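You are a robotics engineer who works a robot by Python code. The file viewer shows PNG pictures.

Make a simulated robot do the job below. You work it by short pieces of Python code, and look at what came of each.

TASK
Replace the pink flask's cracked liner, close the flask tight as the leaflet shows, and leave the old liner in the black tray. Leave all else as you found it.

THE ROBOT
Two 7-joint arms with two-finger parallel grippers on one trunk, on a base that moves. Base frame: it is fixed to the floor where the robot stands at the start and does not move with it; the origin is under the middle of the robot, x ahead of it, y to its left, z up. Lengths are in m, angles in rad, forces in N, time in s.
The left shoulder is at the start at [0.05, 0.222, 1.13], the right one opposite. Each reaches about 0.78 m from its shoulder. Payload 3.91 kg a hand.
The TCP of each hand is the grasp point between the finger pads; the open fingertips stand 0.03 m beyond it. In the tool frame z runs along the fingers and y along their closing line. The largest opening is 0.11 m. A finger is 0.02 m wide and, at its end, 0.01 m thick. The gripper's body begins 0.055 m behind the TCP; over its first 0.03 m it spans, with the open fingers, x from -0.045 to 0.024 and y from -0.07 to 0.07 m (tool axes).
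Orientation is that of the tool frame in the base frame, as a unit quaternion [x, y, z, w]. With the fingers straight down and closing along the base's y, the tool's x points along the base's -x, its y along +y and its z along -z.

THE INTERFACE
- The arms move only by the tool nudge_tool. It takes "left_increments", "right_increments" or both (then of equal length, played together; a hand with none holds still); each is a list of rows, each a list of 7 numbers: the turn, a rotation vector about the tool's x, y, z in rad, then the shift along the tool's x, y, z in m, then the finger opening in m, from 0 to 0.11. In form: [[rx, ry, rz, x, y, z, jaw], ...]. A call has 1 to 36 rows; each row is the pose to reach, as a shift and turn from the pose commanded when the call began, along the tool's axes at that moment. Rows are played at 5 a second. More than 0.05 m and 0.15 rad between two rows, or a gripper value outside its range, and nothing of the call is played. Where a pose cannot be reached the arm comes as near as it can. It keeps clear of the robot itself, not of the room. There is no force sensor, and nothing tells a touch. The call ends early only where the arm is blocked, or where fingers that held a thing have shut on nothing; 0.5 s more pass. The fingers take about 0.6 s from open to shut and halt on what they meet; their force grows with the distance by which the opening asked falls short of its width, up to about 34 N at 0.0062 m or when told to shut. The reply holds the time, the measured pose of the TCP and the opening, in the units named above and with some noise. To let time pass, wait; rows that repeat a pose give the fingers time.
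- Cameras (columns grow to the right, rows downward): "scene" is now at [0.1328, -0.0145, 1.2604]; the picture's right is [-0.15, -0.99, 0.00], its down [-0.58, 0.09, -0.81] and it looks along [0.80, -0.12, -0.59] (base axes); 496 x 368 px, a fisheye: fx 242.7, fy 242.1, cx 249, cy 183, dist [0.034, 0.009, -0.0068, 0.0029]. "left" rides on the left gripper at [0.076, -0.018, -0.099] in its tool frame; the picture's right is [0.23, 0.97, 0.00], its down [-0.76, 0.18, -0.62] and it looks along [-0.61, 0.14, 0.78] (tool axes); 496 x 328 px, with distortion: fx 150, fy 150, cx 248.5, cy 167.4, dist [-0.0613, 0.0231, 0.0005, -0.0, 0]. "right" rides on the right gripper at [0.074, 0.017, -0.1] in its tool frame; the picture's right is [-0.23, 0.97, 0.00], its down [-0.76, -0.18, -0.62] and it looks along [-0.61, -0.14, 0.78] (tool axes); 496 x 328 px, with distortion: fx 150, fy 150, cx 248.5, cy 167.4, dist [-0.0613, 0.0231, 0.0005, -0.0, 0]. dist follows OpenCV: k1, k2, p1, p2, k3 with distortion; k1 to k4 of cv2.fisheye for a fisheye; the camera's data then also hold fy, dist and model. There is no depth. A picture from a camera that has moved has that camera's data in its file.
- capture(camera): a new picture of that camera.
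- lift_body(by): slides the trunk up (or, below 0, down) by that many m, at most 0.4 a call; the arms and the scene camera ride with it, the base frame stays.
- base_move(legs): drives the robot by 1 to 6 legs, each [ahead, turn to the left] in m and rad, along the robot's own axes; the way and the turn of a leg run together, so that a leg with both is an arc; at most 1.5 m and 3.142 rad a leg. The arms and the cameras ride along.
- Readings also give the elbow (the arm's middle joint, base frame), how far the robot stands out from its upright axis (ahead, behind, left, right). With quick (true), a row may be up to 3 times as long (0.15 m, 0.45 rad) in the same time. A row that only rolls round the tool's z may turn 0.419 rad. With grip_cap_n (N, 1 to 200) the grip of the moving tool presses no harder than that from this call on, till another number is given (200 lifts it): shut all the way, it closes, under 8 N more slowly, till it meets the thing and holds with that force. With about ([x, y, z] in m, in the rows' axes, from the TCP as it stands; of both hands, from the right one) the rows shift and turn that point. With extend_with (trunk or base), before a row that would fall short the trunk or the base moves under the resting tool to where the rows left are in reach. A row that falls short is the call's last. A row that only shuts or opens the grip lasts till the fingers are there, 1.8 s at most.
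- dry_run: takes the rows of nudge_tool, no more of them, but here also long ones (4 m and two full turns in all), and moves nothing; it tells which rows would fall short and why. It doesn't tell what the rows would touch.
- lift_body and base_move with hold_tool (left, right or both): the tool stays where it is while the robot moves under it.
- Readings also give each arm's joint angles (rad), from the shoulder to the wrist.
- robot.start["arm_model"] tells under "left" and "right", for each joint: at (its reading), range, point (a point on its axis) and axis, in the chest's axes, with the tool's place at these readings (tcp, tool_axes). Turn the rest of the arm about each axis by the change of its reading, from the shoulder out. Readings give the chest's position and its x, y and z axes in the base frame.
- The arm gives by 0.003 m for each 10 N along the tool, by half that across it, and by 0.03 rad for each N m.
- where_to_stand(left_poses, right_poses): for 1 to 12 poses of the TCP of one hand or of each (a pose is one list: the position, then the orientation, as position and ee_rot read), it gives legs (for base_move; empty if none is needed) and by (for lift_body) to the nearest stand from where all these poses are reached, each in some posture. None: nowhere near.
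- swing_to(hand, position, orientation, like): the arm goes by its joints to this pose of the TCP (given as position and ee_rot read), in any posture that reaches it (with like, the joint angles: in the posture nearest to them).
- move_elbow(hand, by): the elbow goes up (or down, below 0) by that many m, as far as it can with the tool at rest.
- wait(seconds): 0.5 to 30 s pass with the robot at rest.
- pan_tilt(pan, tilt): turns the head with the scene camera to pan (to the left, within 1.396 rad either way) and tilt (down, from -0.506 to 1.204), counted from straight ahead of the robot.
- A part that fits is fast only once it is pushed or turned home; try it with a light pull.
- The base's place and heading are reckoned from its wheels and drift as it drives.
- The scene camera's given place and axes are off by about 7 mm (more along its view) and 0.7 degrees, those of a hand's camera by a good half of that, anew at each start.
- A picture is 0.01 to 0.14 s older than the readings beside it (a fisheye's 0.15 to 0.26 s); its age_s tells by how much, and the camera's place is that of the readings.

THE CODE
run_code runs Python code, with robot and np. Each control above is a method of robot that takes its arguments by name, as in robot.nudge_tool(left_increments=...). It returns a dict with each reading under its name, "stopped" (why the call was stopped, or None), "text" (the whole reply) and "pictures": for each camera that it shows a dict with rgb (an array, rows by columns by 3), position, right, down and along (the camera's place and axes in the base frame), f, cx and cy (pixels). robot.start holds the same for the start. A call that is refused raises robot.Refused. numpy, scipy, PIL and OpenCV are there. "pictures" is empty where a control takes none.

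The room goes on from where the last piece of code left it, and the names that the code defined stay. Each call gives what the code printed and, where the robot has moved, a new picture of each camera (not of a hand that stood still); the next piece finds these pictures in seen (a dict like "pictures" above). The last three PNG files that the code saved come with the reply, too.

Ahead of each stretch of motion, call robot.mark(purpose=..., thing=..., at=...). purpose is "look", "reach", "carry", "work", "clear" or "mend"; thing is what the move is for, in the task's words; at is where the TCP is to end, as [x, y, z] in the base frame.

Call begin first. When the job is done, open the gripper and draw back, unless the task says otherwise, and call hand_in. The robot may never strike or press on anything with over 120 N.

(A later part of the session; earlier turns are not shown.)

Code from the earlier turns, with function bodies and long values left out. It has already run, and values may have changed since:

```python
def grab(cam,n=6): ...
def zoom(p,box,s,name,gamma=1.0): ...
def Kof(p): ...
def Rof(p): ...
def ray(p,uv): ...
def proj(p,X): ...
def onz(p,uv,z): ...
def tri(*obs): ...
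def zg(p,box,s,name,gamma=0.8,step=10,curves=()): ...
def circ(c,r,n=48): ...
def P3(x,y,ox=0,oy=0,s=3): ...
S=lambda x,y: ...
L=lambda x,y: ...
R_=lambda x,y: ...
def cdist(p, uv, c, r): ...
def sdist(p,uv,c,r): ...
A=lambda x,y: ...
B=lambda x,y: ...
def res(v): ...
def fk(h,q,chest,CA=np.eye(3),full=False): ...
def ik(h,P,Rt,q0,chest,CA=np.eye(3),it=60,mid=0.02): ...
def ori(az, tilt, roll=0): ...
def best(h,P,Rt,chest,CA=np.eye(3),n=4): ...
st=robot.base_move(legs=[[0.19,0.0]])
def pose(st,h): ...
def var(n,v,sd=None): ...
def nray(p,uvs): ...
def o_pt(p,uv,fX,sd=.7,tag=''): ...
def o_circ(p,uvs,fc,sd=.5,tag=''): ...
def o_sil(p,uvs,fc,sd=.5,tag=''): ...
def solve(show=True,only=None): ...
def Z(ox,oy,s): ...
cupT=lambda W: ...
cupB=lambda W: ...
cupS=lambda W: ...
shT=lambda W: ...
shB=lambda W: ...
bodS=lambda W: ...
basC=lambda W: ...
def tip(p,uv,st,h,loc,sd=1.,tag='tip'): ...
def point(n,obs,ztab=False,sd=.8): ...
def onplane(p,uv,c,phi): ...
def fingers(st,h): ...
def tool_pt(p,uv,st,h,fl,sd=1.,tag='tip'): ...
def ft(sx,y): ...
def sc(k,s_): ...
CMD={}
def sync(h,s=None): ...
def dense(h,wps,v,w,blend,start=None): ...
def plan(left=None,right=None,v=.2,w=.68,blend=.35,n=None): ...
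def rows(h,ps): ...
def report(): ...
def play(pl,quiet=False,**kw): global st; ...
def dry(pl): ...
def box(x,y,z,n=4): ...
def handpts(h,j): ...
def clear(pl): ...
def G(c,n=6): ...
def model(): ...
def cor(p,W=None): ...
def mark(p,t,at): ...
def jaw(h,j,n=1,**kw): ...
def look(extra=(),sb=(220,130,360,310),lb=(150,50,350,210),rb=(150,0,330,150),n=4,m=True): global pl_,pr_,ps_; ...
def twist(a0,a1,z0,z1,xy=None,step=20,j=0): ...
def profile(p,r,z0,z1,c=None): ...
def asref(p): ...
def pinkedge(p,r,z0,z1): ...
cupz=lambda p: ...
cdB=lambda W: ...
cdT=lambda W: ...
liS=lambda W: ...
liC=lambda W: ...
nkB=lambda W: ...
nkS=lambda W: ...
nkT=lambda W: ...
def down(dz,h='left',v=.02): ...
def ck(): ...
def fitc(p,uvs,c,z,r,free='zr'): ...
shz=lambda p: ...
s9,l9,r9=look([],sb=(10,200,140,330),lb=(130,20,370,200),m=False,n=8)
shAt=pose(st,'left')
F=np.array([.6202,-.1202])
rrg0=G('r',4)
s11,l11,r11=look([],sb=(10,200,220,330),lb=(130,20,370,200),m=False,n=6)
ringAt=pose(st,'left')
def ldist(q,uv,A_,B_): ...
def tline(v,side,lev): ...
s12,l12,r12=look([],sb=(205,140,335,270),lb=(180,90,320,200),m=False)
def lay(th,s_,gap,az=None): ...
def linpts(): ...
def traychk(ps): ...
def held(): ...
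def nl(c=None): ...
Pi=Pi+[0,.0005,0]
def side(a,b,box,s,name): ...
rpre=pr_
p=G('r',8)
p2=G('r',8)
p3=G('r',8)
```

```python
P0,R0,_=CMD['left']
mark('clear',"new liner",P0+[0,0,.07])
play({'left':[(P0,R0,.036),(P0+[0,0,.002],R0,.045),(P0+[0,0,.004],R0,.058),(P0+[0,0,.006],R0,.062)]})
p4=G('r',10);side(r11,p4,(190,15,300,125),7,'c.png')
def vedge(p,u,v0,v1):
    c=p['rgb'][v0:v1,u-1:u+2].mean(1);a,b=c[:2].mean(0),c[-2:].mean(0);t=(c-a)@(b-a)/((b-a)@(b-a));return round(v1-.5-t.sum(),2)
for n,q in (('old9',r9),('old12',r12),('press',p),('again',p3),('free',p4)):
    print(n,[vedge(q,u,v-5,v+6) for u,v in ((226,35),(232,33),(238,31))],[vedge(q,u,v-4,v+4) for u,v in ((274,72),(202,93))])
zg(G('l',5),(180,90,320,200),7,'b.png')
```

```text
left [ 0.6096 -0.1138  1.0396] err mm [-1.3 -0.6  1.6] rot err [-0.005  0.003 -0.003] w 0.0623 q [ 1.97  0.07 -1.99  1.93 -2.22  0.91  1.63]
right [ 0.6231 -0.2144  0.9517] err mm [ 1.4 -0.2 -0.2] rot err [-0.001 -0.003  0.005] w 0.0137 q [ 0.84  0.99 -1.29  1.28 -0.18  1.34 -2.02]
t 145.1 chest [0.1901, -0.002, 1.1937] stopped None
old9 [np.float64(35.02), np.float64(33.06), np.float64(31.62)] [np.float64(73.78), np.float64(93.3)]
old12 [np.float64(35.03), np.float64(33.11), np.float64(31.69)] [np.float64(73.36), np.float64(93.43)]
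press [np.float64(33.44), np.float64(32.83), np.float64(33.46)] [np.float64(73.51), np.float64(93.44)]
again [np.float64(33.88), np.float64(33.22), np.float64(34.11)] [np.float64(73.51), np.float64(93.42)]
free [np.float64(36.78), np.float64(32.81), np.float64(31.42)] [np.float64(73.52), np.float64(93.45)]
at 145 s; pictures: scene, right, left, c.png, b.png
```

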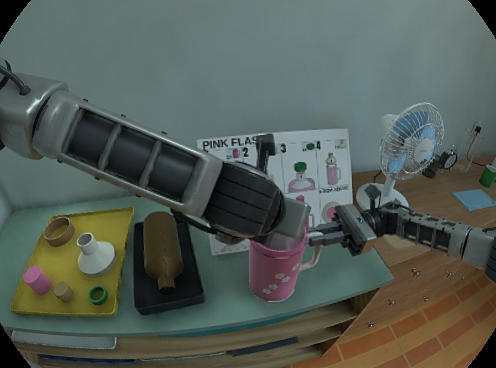

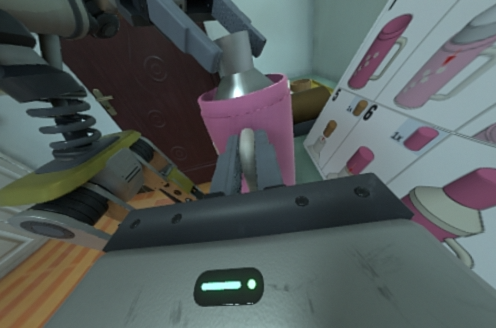

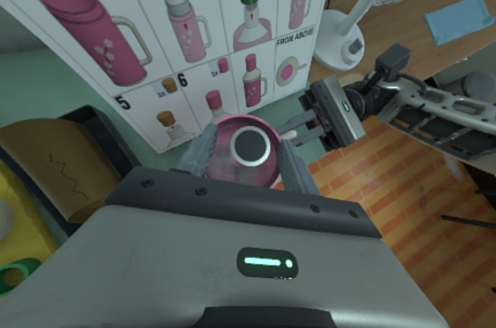

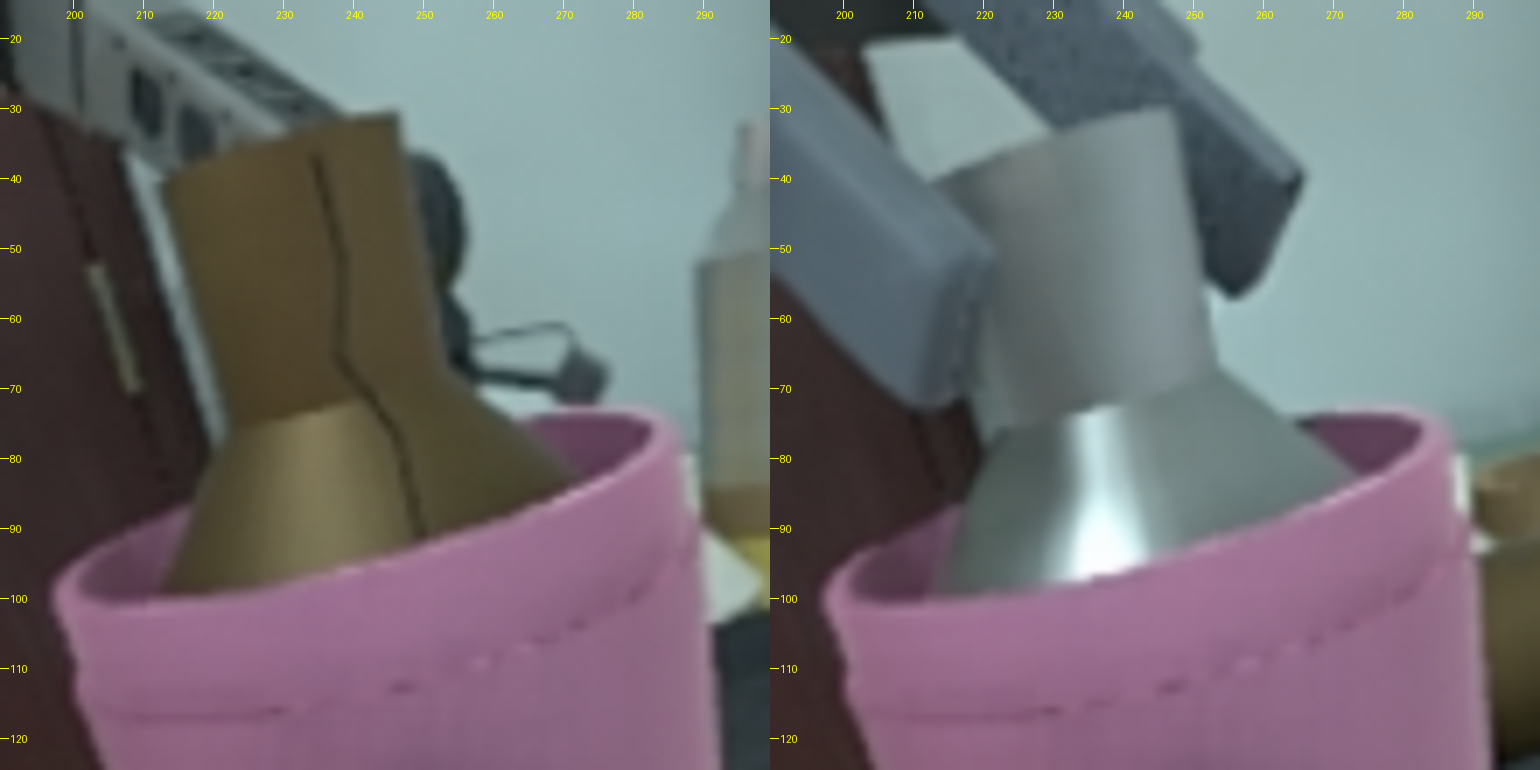

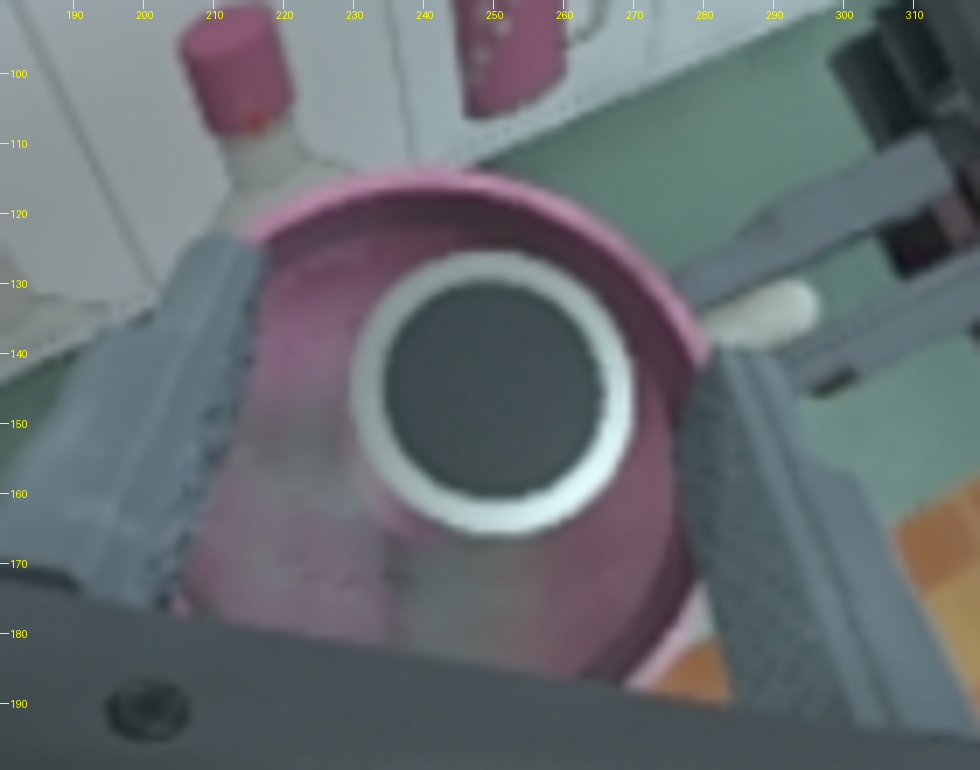

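```python
def gedge(p,u,v,w=3,lin=True):
    Y=(p['rgb']/255.)@[.3,.59,.11];Y=Y**2.2 if lin else Y;c=Y[v-w:v+w+2,u];g=np.diff(c);k=np.abs(g[1:-1]).argmax()+1;gg=np.maximum(g[k-1:k+2]*np.sign(g[k]),0)
    return round(float(v-w+.5+(gg*np.arange(k-1,k+2)).sum()/gg.sum()),2)
cols=[(216,39),(219,38),(222,36),(225,35),(234,32),(237,32),(240,31),(243,31)]
for n,q in (('old9',r9),('old12',r12),('press',p),('again',p3),('free',p4)): print('%-6s'%n,[gedge(q,*c) for c in cols],[gedge(q,*c) for c in [(256,70),(259,72),(268,78),(270,79)]],[gedge(q,*c) for c in [(272,73),(276,73),(203,93)]])
```

```text
old9   [38.41, 37.16, 36.1, 34.95, 32.45, 31.62, 30.8, 30.36] [69.69, 71.19, 79.71, 81.83] [73.45, 73.34, 93.06]
old12  [37.17, 37.09, 36.09, 34.95, 32.45, 31.62, 30.84, 30.5] [68.64, 71.34, 80.33, 81.93] [73.53, 73.29, 92.87]
press  [36.82, 37.12, 36.01, 34.81, 31.97, 31.29, 30.67, 30.33] [68.36, 70.46, 77.59, 79.32] [73.61, 73.61, 93.2]
again  [36.79, 37.39, 36.3, 35.17, 32.46, 31.72, 30.98, 30.35] [68.36, 70.62, 77.61, 79.3] [73.6, 73.62, 93.22]
free   [38.46, 37.45, 36.13, 35.15, 32.45, 31.68, 30.9, 30.38] [68.36, 70.64, 77.71, 79.49] [73.59, 73.62, 93.24]
at 145 s; pictures: none, as the robot has not moved
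```

```python
mark('work',"new liner",[*Pi[:2],1.035])
jaw('left',0,quiet=True);zc=st['left_position'][2];P0=CMD['left'][0].copy();print(zc,P0)
play(plan(left=[(P0+[0,0,.035],)],v=.07),quiet=True)
play(plan(left=[(P0+[0,0,.006],None,None,.06),(P0-[0,0,.005],None,None,.018)],blend=.15))
p5=G('r',10)
for n,q in (('old9',r9),('free',p4),('home',p5)): print('%-6s'%n,[gedge(q,*c) for c in cols],[gedge(q,*c) for c in [(256,70),(259,72),(268,78),(270,79)]],[gedge(q,*c) for c in [(272,73),(276,73),(203,93)]])
side(r11,p5,(190,15,300,125),7,'c.png')
```

```text
1.0387 [ 0.6109 -0.1132  1.038 ]
left [ 0.6108 -0.1133  1.0395] err mm [-0.1 -0.1  6.5] rot err [-0.001 -0.002  0.002] w 0.0355 q [ 1.98  0.06 -2.    1.93 -2.21  0.9   1.64]
right [ 0.623  -0.2144  0.9517] err mm [ 1.3 -0.2 -0.2] rot err [-0.002 -0.004  0.002] w 0.0137 q [ 0.84  0.99 -1.29  1.28 -0.18  1.34 -2.02]
t 149.1 chest [0.1896, -0.0019, 1.193] stopped None
old9   [38.41, 37.16, 36.1, 34.95, 32.45, 31.62, 30.8, 30.36] [69.69, 71.19, 79.71, 81.83] [73.45, 73.34, 93.06]
free   [38.46, 37.45, 36.13, 35.15, 32.45, 31.68, 30.9, 30.38] [68.36, 70.64, 77.71, 79.49] [73.59, 73.62, 93.24]
home   [39.63, 35.75, 34.16, 35.43, 32.5, 31.83, 30.95, 30.82] [68.68, 71.34, 78.32, 80.09] [73.44, 73.46, 93.16]
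at 149 s; pictures: scene, right, left, c.png
```

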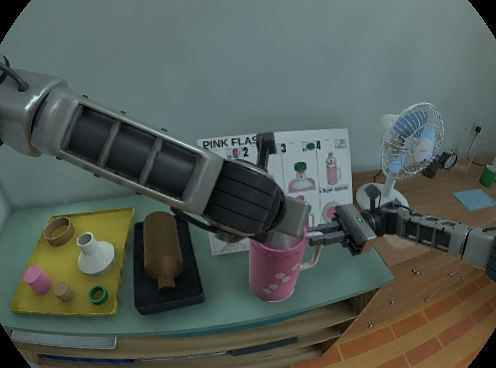

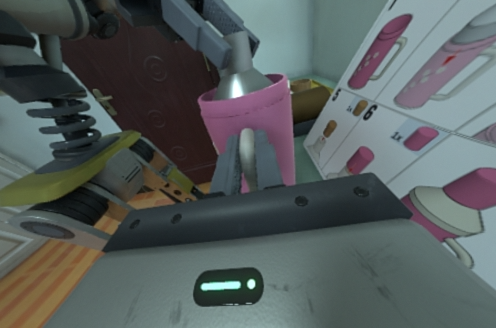

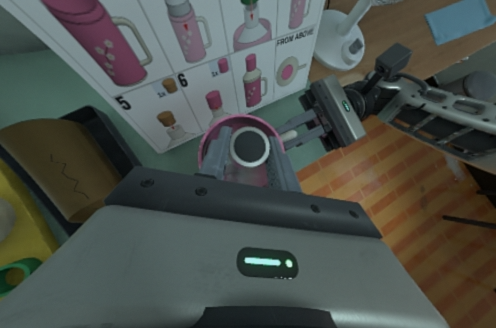

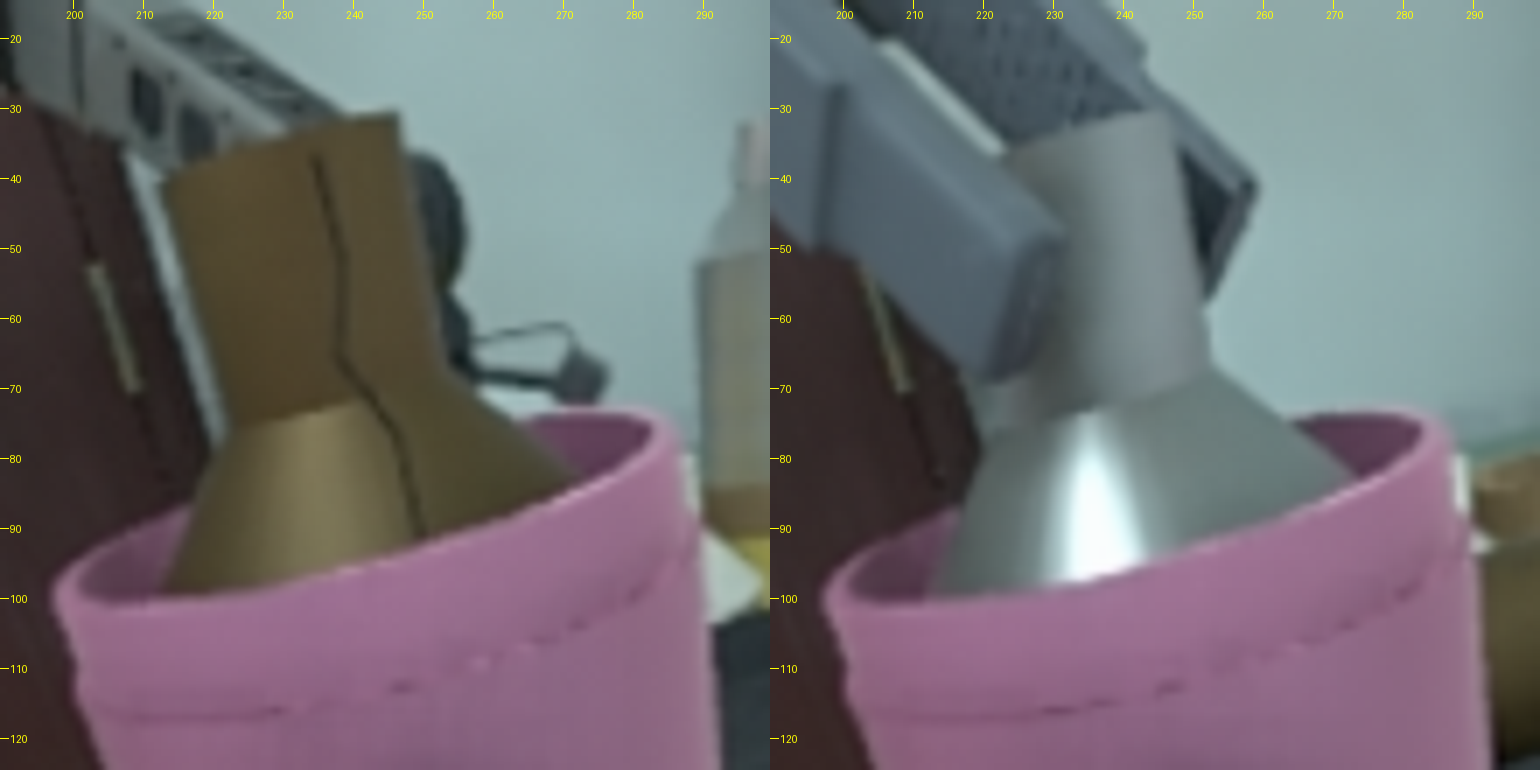

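```python
P0,R0,_=CMD['left']
mark('clear',"new liner",P0+[0,0,.07])
play({'left':[(P0+[0,0,.002],R0,.034),(P0+[0,0,.003],R0,.045),(P0+[0,0,.004],R0,.06)]},quiet=True)
Pr=ringAt[0].copy()
mark('reach',"green seal ring",Pr)
pl=plan(left=[(P0+[-.008,.006,.07],R0,.062,.11),([.605,.13,1.06],ori(-32,20,180),.066),([*Pr[:2],.94],ori(150,0),.068),([*Pr[:2],.868],ori(150,0),.068,.11)],blend=.3)
play(pl)
l16=G('l',5);r16=G('r',8);s16=G('s',6)
zg(cor(l16),(200,80,300,180),9,'b.png',step=5,curves=[circ((*Pr[:2],.8205),.0243),circ((*Pr[:2],.8205),.0187)])
side(r11,r16,(190,15,300,125),6,'c.png');side(s11,s16,(240,190,315,265),8,'a.png')
```

```text
left [0.6066 0.3109 0.8653] err mm [-1.7 -0.6 -2.7] rot err [-0.005  0.005  0.002] w 0.0664 q [ 1.67  1.02 -2.17  1.76 -1.61  1.06  0.22]
right [ 0.623  -0.2145  0.9517] err mm [ 1.3 -0.3 -0.2] rot err [-0.001 -0.003  0.005] w 0.0137 q [ 0.84  0.99 -1.29  1.29 -0.18  1.34 -2.01]
t 154.4 chest [0.1902, -0.0015, 1.192] stopped None
at 154 s; pictures: scene, right, left, b.png, c.png, a.png
```

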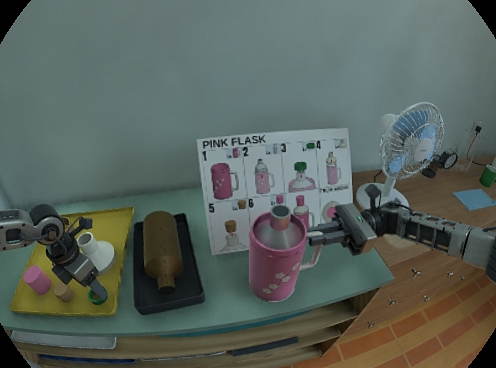

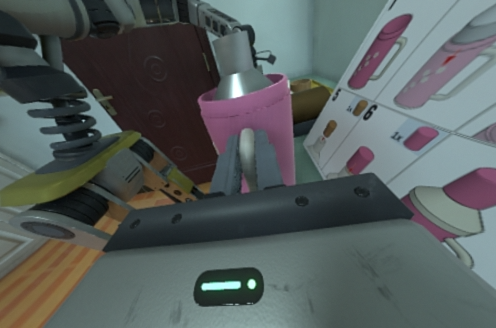

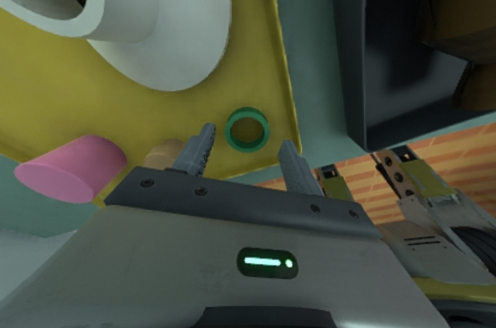

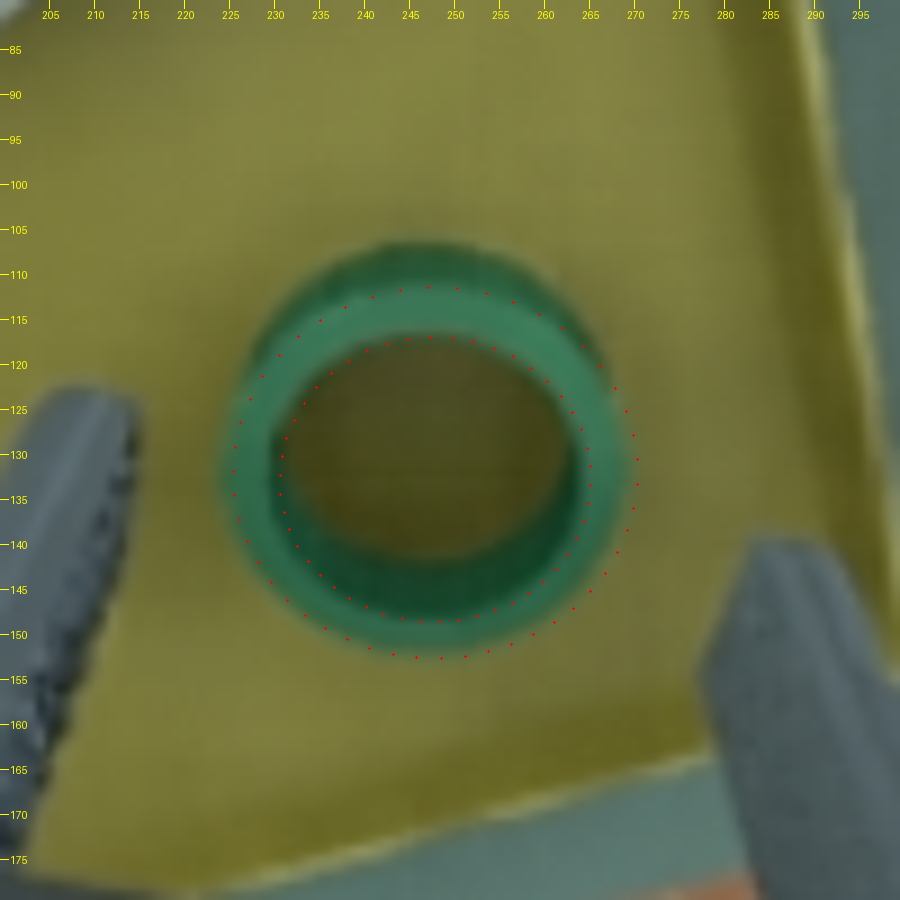

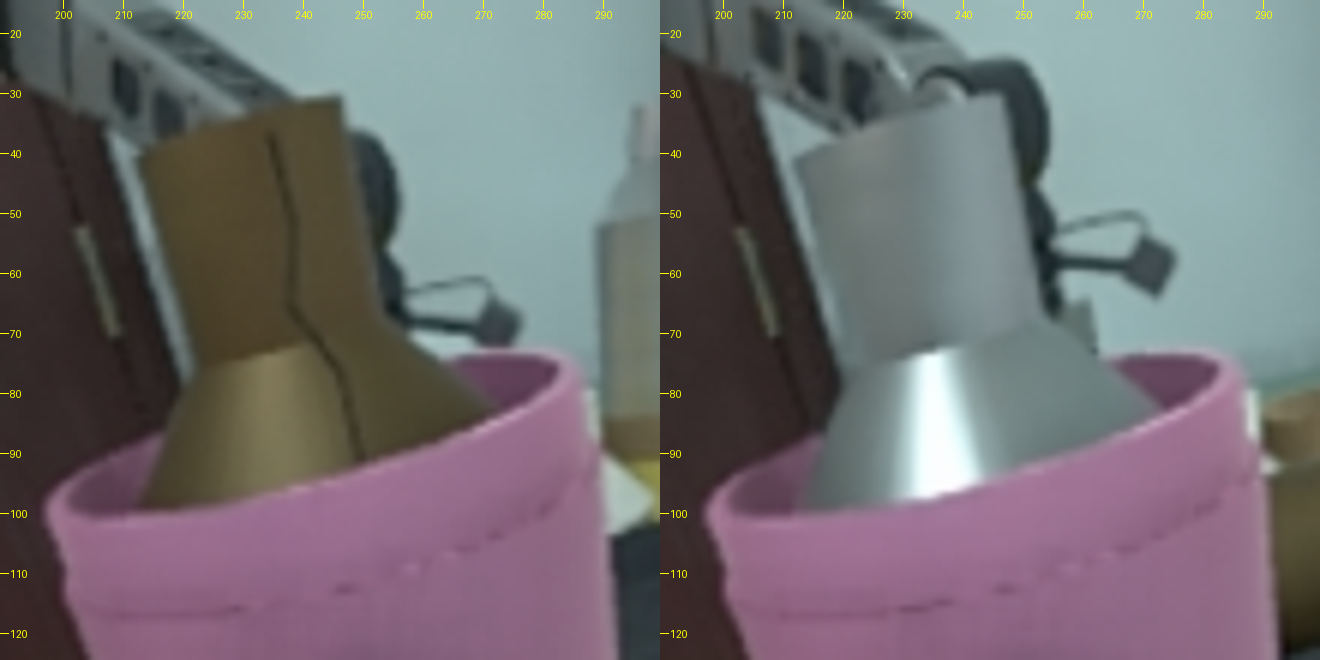

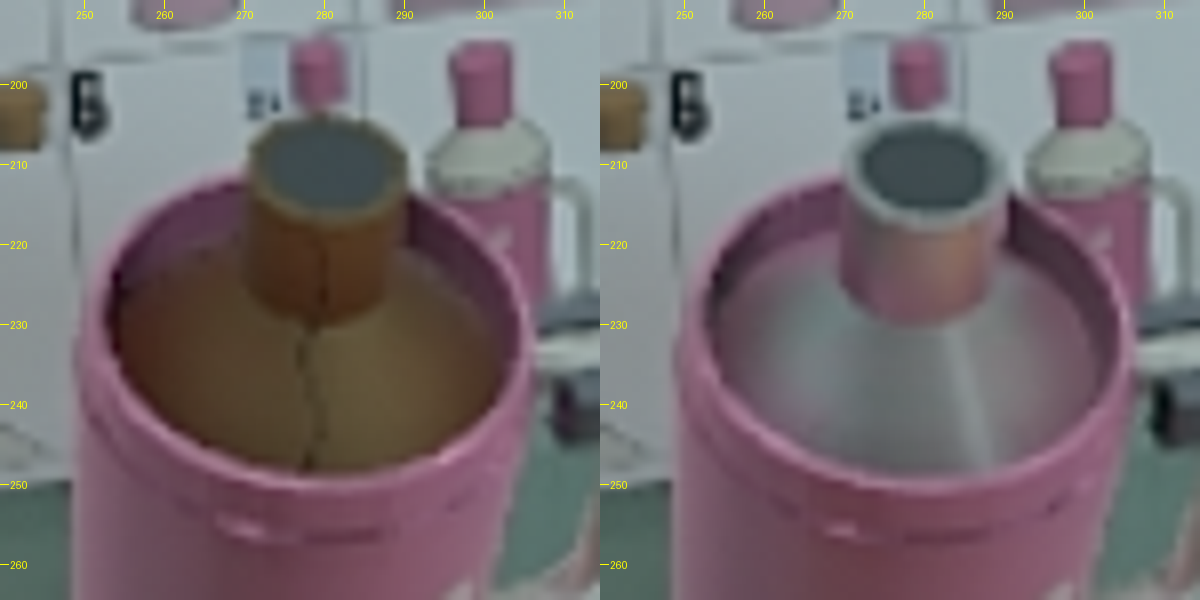

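```python
play(plan(left=[(Pr+[.001,.001,.0035],None,.064)],v=.06),quiet=True)
jaw('left',0,grip_cap_n=20);roff=st['left_position'][2]-.8045
mark('carry',"green seal ring",[*F,1.004+roff])
zh=1.0363+.006+roff
pl=plan(left=[([*Pr[:2],.94],None,0,.15),([.615,.08,1.11],ori(135,0)),([*F,1.115],ori(125,0)),([*F,zh],ori(125,0),0,.07)],blend=.3)
play(pl)
s17,l17,r17=look([],sb=(245,175,320,245),lb=(200,100,300,185),rb=(185,0,285,90),m=False,n=6)
zg(cor(s17),(250,180,315,240),14,'a.png',step=5);zg(cor(l17),(210,105,290,180),12,'b.png',step=5);zg(cor(r17),(185,0,275,80),11,'c.png',step=5)
```

```text
left [0.6082 0.311  0.8345] err mm [-1.1 -1.5 -3.5] rot err [-0.006  0.008  0.002] w 0.0483 q [ 1.59  0.99 -2.17  1.71 -1.64  0.99  0.22]
right [ 0.623  -0.2145  0.9517] err mm [ 1.3 -0.3 -0.2] rot err [-0.003 -0.005  0.003] w 0.0137 q [ 0.84  0.99 -1.29  1.29 -0.18  1.34 -2.01]
t 156.5 chest [0.1902, -0.0015, 1.192] stopped None
left [ 0.62   -0.1206  1.0726] err mm [-0.2 -0.4  0.3] rot err [-0.007  0.004  0.001] w 0.0486 q [ 1.88 -0.17 -1.75  1.14 -1.19  1.49  0.31]
right [ 0.6231 -0.2144  0.9517] err mm [ 1.4 -0.2 -0.2] rot err [ 0.    -0.002  0.002] w 0.0137 q [ 0.84  0.99 -1.29  1.29 -0.18  1.34 -2.02]
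t 160.8 chest [0.1899, -0.0016, 1.1925] stopped None
at 161 s; pictures: scene, left, a.png, b.png, c.png
```

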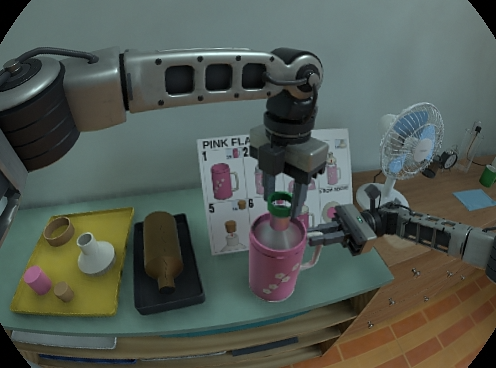

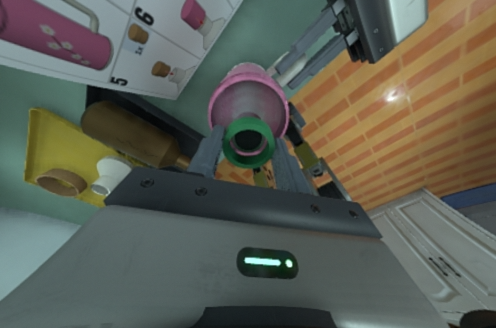

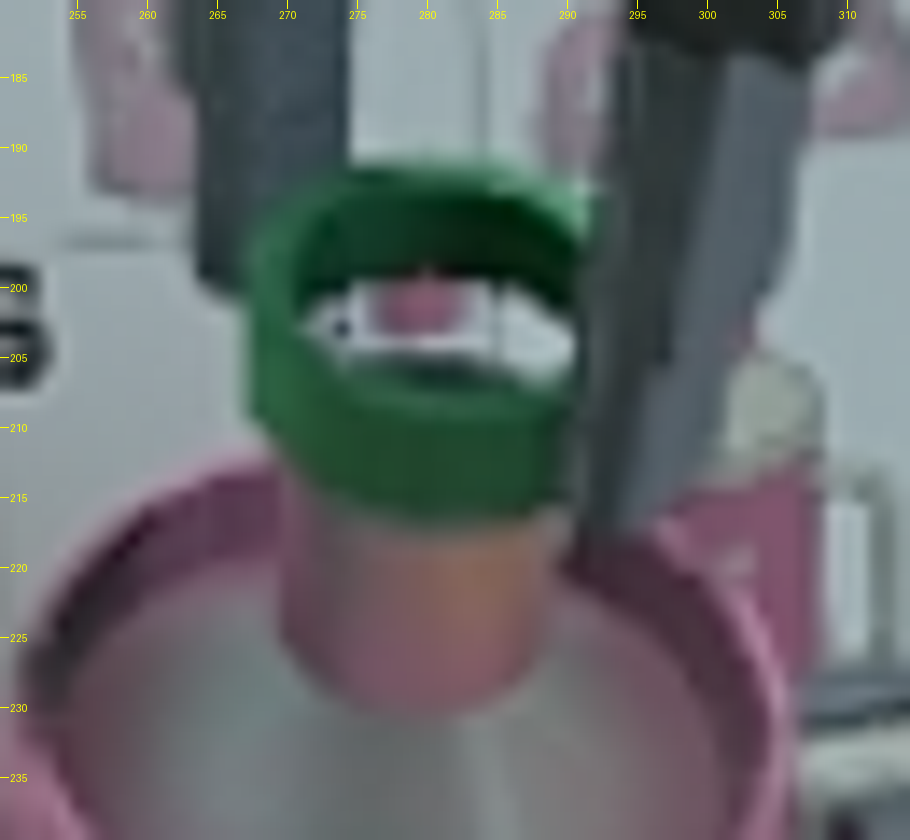

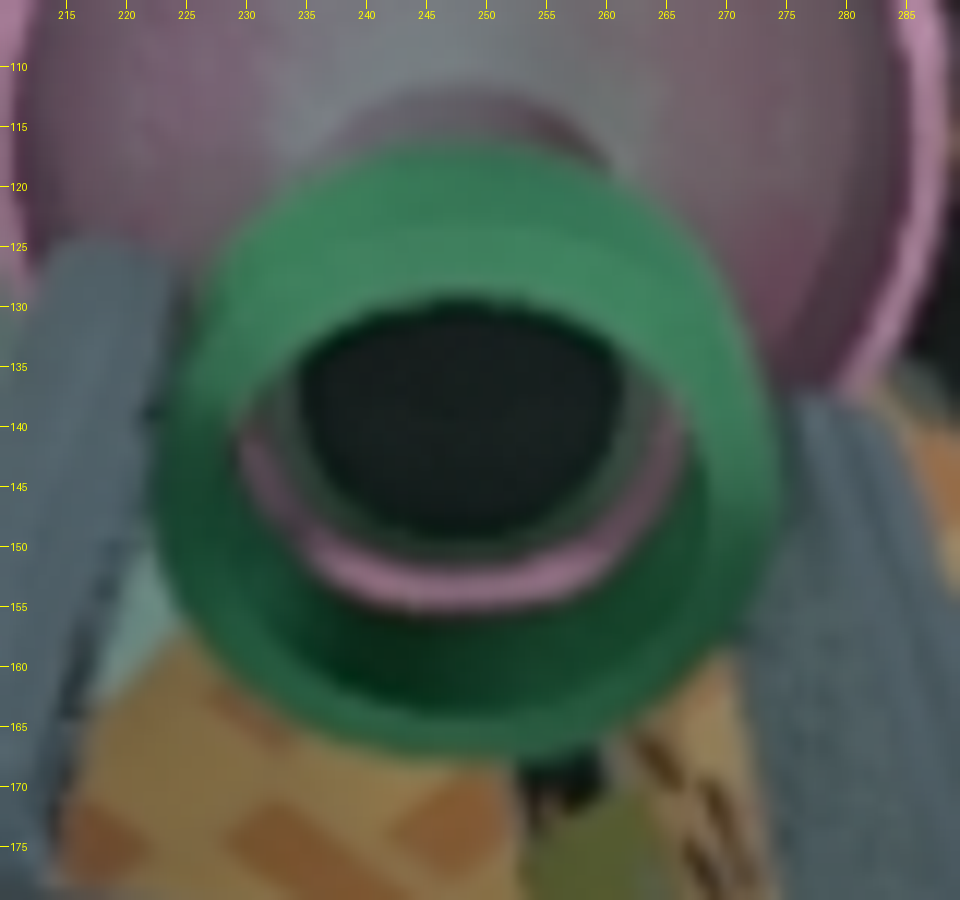

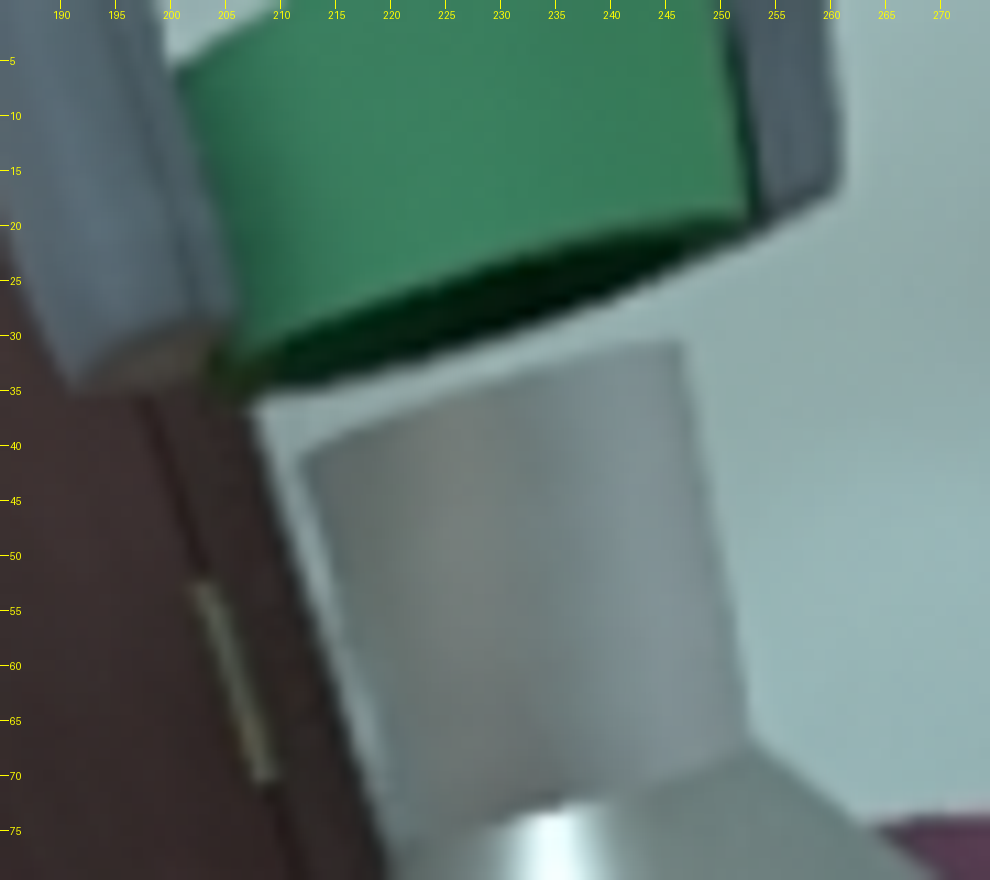

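```python
z=Z(210,105,12)
print('neck',fitc(l17,z((298,390),(625,390),(462,538)),F,1.0363,.0143,'xy'))
print('ring top in',fitc(l17,z((463,288),(463,716),(709,490)),F,st['left_position'][2]-.014,.0187,'xyz'))
print('ring top out',fitc(l17,z((148,490),(463,762),(783,490)),F,st['left_position'][2]-.014,.0243,'xy'))
print('ring top in',fitc(l17,z((463,288),(463,716),(709,490)),F,st['left_position'][2]-.014,.0187,'xy'))
z=Z(185,0,11)
print('r ring',fitc(r17,z((207,375),(755,215),(470,265),(490,330)),F,1.043,.0243,'xz'),fitc(r17,z((298,460),(684,342),(485,380)),F,1.036,.0175,'xz'))
z=Z(250,180,14)
print('s',fitc(s17,z((246,360),(430,530)),F,1.043,.0243,'yz'),fitc(s17,z((277,620),(548,620),(415,716)),F,1.006,.0175,'yz'))
```

```text
neck ({'x': np.float64(0.6197), 'y': np.float64(-0.1192)}, array([-0.1, -0.1, -0. ]))
ring top in ({'x': np.float64(0.6212), 'y': np.float64(-0.1204), 'z': np.float64(1.0598)}, array([0., 0., 0.]))
ring top out ({'x': np.float64(0.6208), 'y': np.float64(-0.1204)}, array([-0.2, -0.1, -0.2]))
ring top in ({'x': np.float64(0.6206), 'y': np.float64(-0.1201)}, array([0.1, 0.2, 0. ]))
r ring ({'x': np.float64(0.6195), 'z': np.float64(1.0435)}, array([ 0.2,  0.1, -0.5, -0.5])) ({'x': np.float64(0.6185), 'z': np.float64(1.0371)}, array([0.3, 0.3, 0.1]))
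s ({'y': np.float64(-0.1214), 'z': np.float64(1.0423)}, array([-0.,  0.])) ({'y': np.float64(-0.1212), 'z': np.float64(1.0029)}, array([0.1, 0.1, 0. ]))
at 161 s; pictures: none, as the robot has not moved
```

```python
Fr=F+[-.001,.0006]
play(plan(left=[([*Fr,zh-.003],),([*Fr,zh-.012],)],v=.015,blend=.1))
if st['left_position'][2]-CMD['left'][0][2]<.0028:
    mark('work',"green seal ring",[*Fr,1.034])
    play(plan(left=[([*Fr,1.038],None,None,.035),([*Fr,1.0295],None,None,.015)],blend=.15))
p=G('r',8);side(rrg0,p,(190,15,300,125),7,'c.png')
def greenedge(p):
    zs,c=profile(asref(p),.0243,.996,1.05,np.array([.6195,-.12]));k=(c[:,1]-c[:,0])/(c[:,0]+c[:,1]);i=np.where(np.diff(np.sign(k-.6*k.max()))!=0)[0];return zs[i]
print(greenedge(r9),greenedge(rrg0),greenedge(p))
```

```text
left [ 0.6181 -0.1195  1.0601] err mm [-1.1  0.1 -0.2] rot err [-0.007  0.004  0.001] w 0.0486 q [ 1.86 -0.17 -1.76  1.16 -1.21  1.46  0.32]
right [ 0.6231 -0.2144  0.9517] err mm [ 1.4 -0.2 -0.2] rot err [-0.003 -0.005  0.005] w 0.0137 q [ 0.84  0.99 -1.29  1.29 -0.18  1.34 -2.02]
t 162.3 chest [0.1899, -0.0016, 1.1925] stopped None
left [ 0.62   -0.1193  1.0352] err mm [0.8 0.3 5.7] rot err [-0.01   0.003  0.001] w 0.0486 q [ 1.83 -0.17 -1.81  1.17 -1.21  1.4   0.32]
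right [ 0.623  -0.2144  0.9517] err mm [ 1.3 -0.2 -0.2] rot err [-0.001 -0.003  0.001] w 0.0137 q [ 0.84  0.99 -1.29  1.28 -0.18  1.34 -2.02]
t 164.2 chest [0.1895, -0.0014, 1.1929] stopped None
[1.0044 1.0202] [1.0044 1.0202] [1.0046 1.02  ]
at 164 s; pictures: scene, right, left, c.png
```

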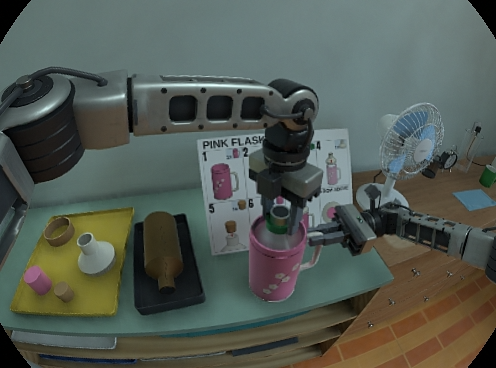

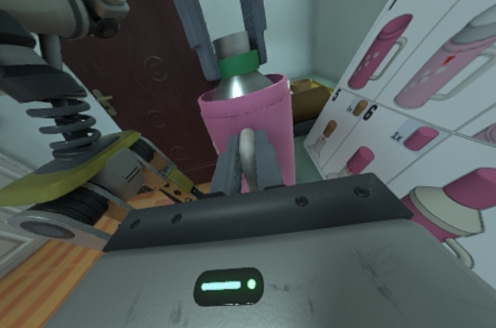

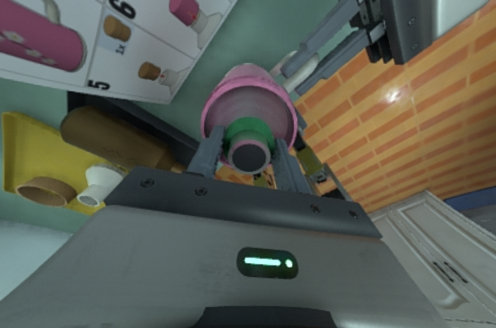

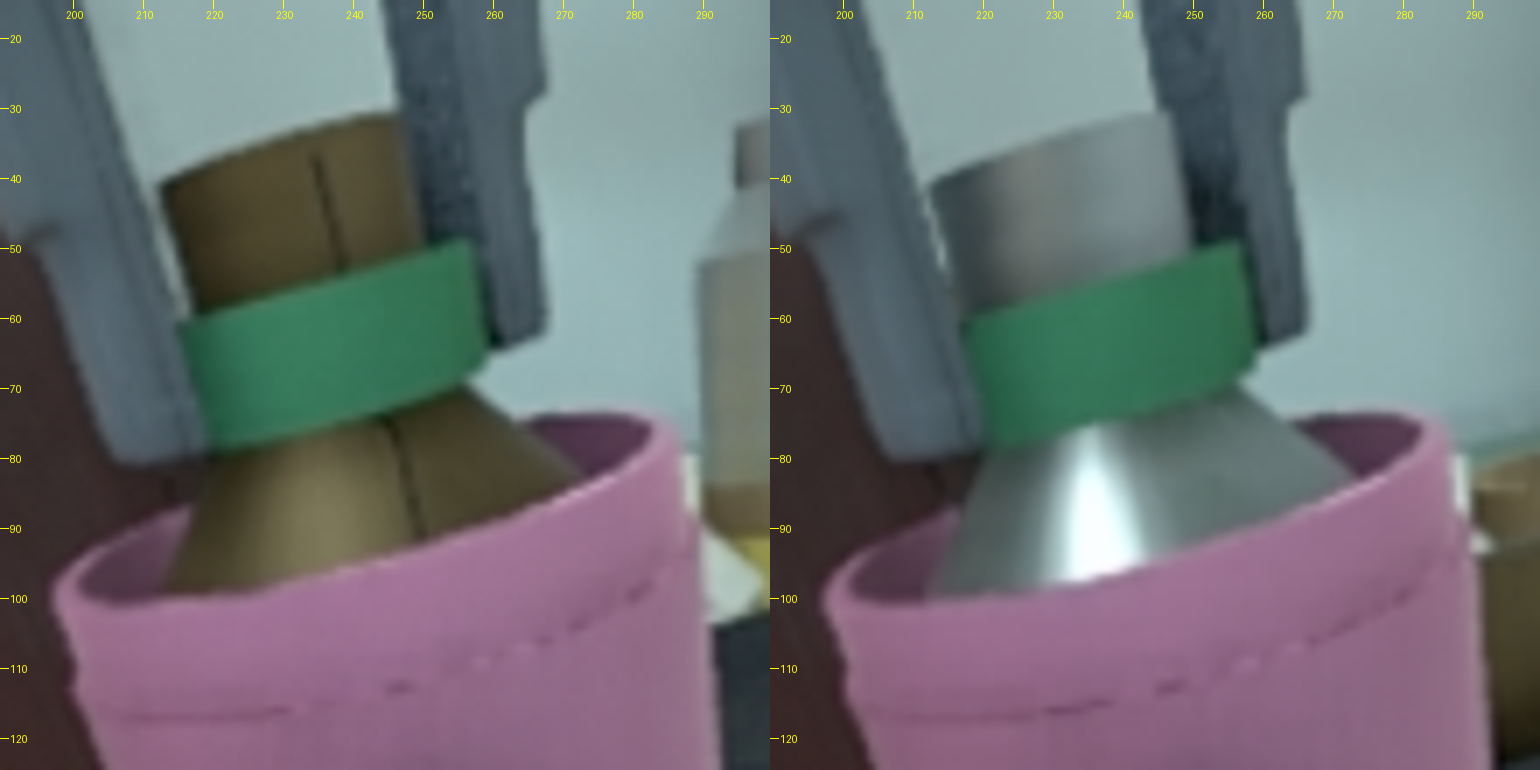

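```python
P0,R0,_=CMD['left']
mark('clear',"green seal ring",P0+[0,0,.07])
play({'left':[(P0+[0,0,.002],R0,.047),(P0+[0,0,.003],R0,.056),(P0+[0,0,.004],R0,.066)]},quiet=True)
Ps=shAt[0].copy()
mark('reach',"flask's shoulder",Ps)
pl=plan(left=[(P0+[0,0,.07],R0,.068,.11),([.66,.10,1.08],ori(165,0),.07),([*Ps[:2],.99],ori(212,0),.07),([*Ps[:2],.94],ori(215,0),.07,.11)],blend=.3)
play(pl)
l18=G('l',5);r18=G('r',8);s18=G('s',6);print(greenedge(r18))
zg(cor(l18),(195,55,305,165),8,'b.png',step=5,curves=[circ((*Ps[:2],.893),.0241),circ((*Ps[:2],.893),.0205),circ((*Ps[:2],.8195),.058)])
side(r9,r18,(190,15,300,125),6,'c.png');side(s9,s18,(240,190,315,265),8,'a.png')
```

```text
left [0.7231 0.3474 0.9359] err mm [-0.9 -0.9 -4.1] rot err [-0.009  0.001  0.003] w 0.0695 q [ 1.74  0.8  -2.1   1.22 -1.3   1.23  0.95]
right [ 0.623  -0.2144  0.9517] err mm [ 1.3 -0.2 -0.2] rot err [-0.003 -0.003  0.003] w 0.0137 q [ 0.84  0.99 -1.29  1.29 -0.18  1.34 -2.02]
t 169.5 chest [0.1899, -0.0016, 1.1922] stopped None
[1.0048 1.02  ]
at 170 s; pictures: scene, right, left, b.png, c.png, a.png
```

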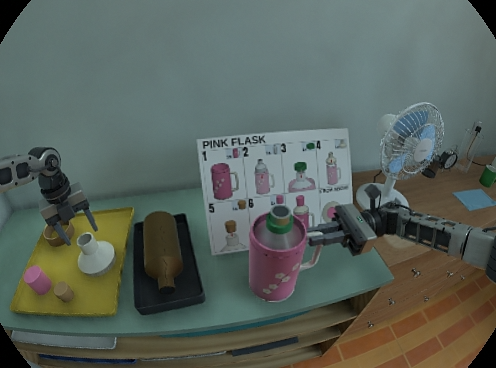

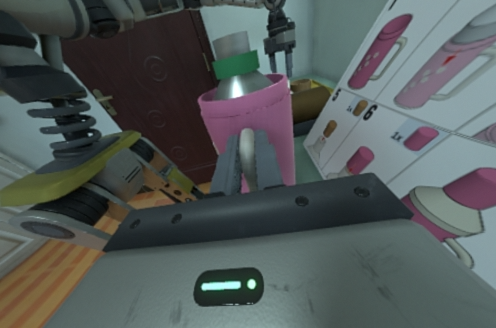

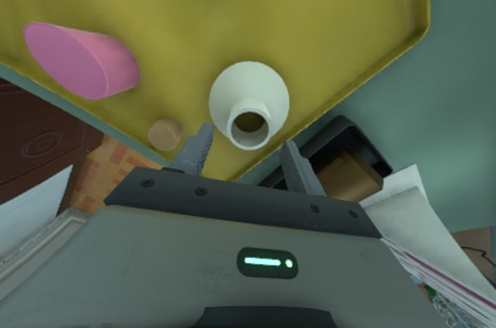

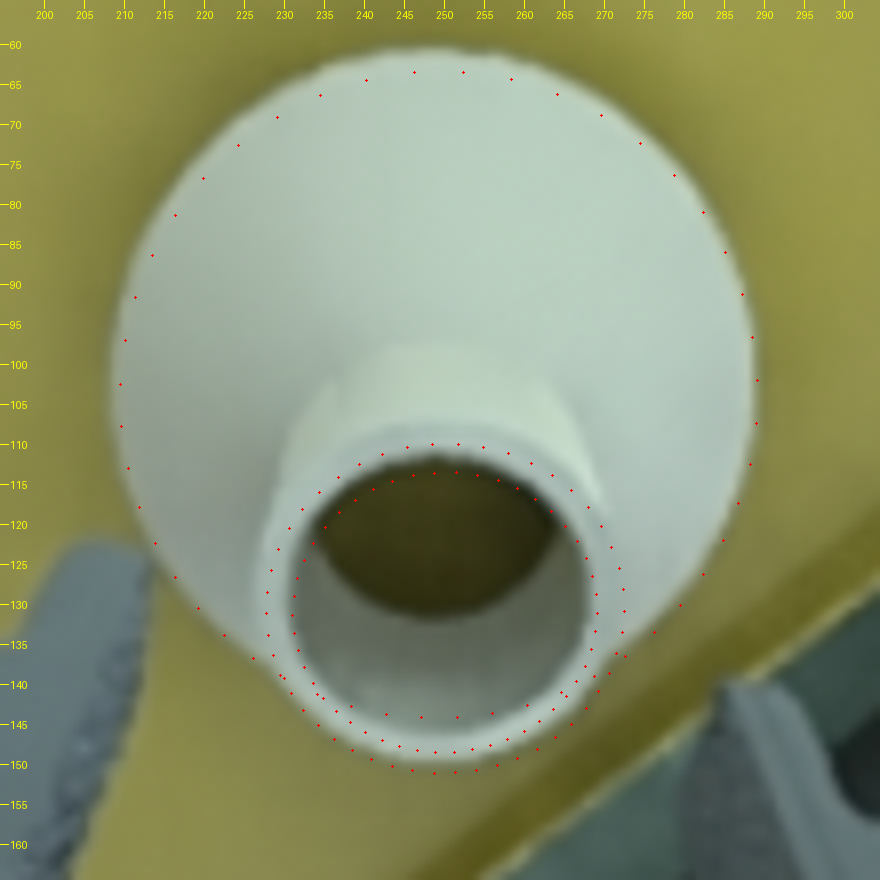

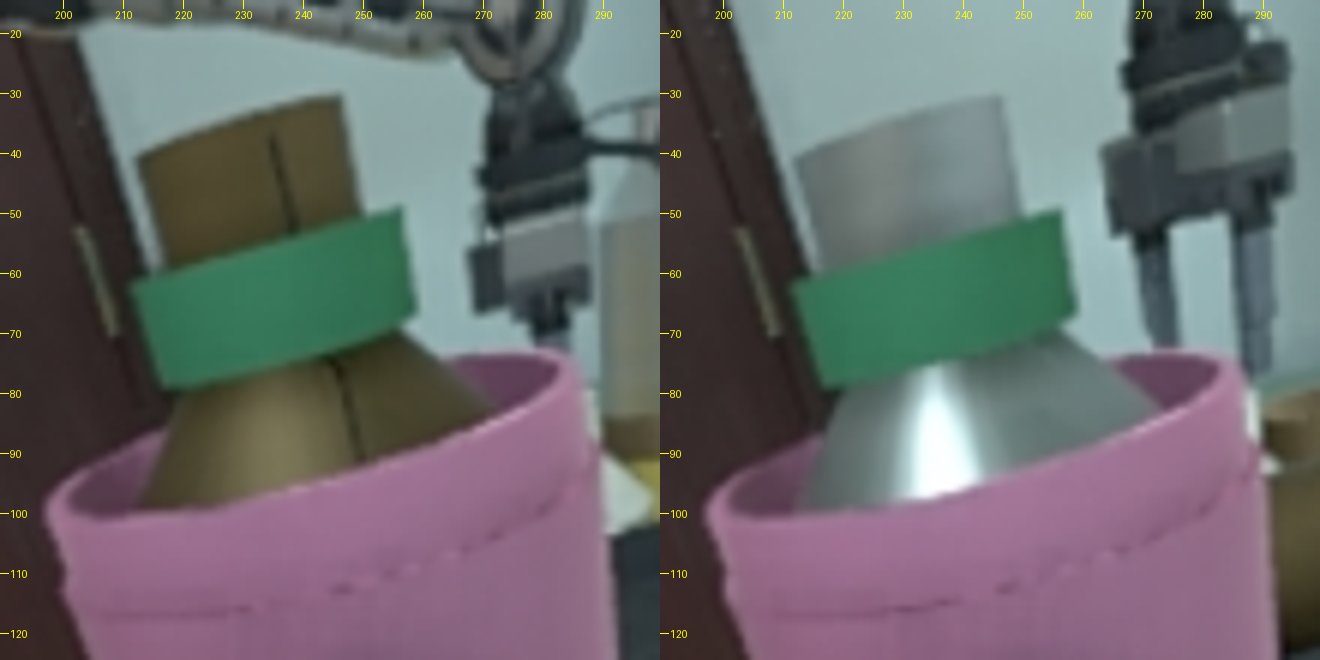

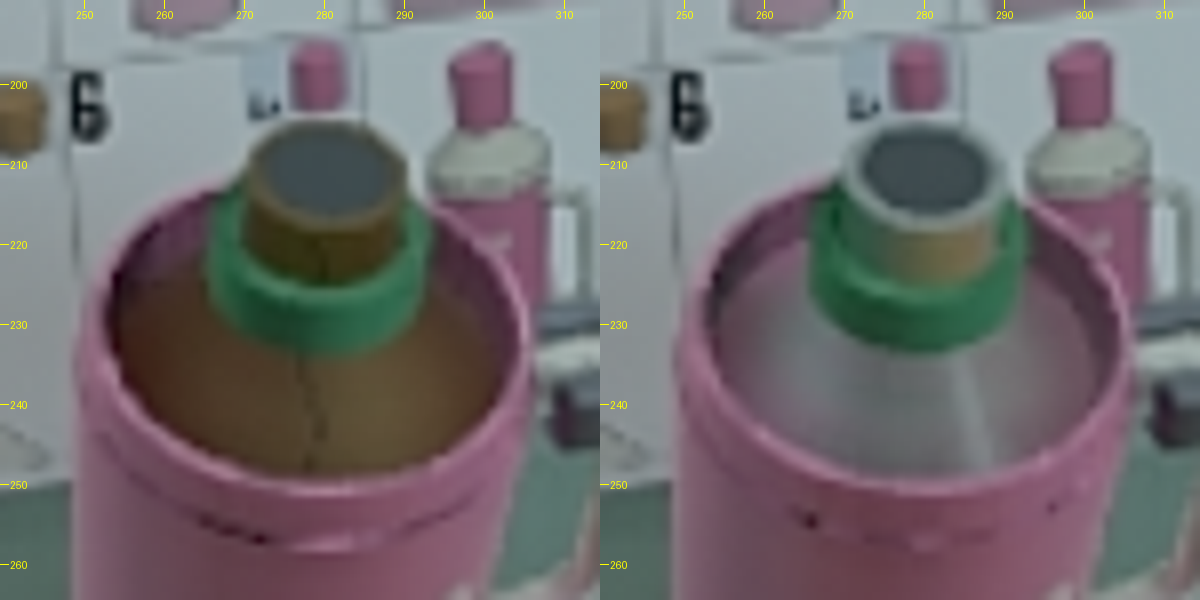

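```python
play(plan(left=[(Ps+[.002,.0016,.0025],None,.064)],v=.07),quiet=True)
jaw('left',0,grip_cap_n=200);l19=G('l',5);side(l9,l19,(195,55,305,185),6,'b.png');soff=st['left_position'][2]-.805
mark('carry',"flask's shoulder",[*F,.985+soff])
zh=.991+.005+soff
pl=plan(left=[([*Ps[:2],1.0],ori(218,0),0,.15),([.655,.08,1.16],ori(250,0)),([*F,1.165],ori(262,0)),([*F,zh],ori(262,0),0,.07)],blend=.3)
play(pl)
s20,l20,r20=G('s',6),G('l',5),G('r',6)
zg(cor(s20),(238,180,318,270),11,'a.png',step=5);zg(cor(r20),(175,10,305,130),9,'c.png',step=5)
```

```text
left [0.7249 0.3496 0.891 ] err mm [-1.1 -0.3 -2.5] rot err [-0.008  0.004  0.003] w 0.048 q [ 1.62  0.76 -2.1   1.14 -1.3   1.15  0.92]
right [ 0.623  -0.2144  0.9517] err mm [ 1.3 -0.2 -0.2] rot err [-0.002 -0.004  0.002] w 0.0137 q [ 0.84  0.99 -1.29  1.29 -0.18  1.34 -2.02]
t 171.8 chest [0.1899, -0.0016, 1.1922] stopped None
left [ 0.6208 -0.1188  1.0824] err mm [0.6 1.4 0.4] rot err [-0.    -0.    -0.002] w 0.048 q [ 2.05 -0.22 -1.96  1.13 -0.92  1.37  2.61]
right [ 0.6231 -0.2144  0.9517] err mm [ 1.4 -0.2 -0.2] rot err [-0.005 -0.005  0.003] w 0.0137 q [ 0.84  0.99 -1.29  1.29 -0.18  1.34 -2.02]
t 177.0 chest [0.1899, -0.0016, 1.1923] stopped None
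at 177 s; pictures: scene, left, b.png, a.png, c.png
```

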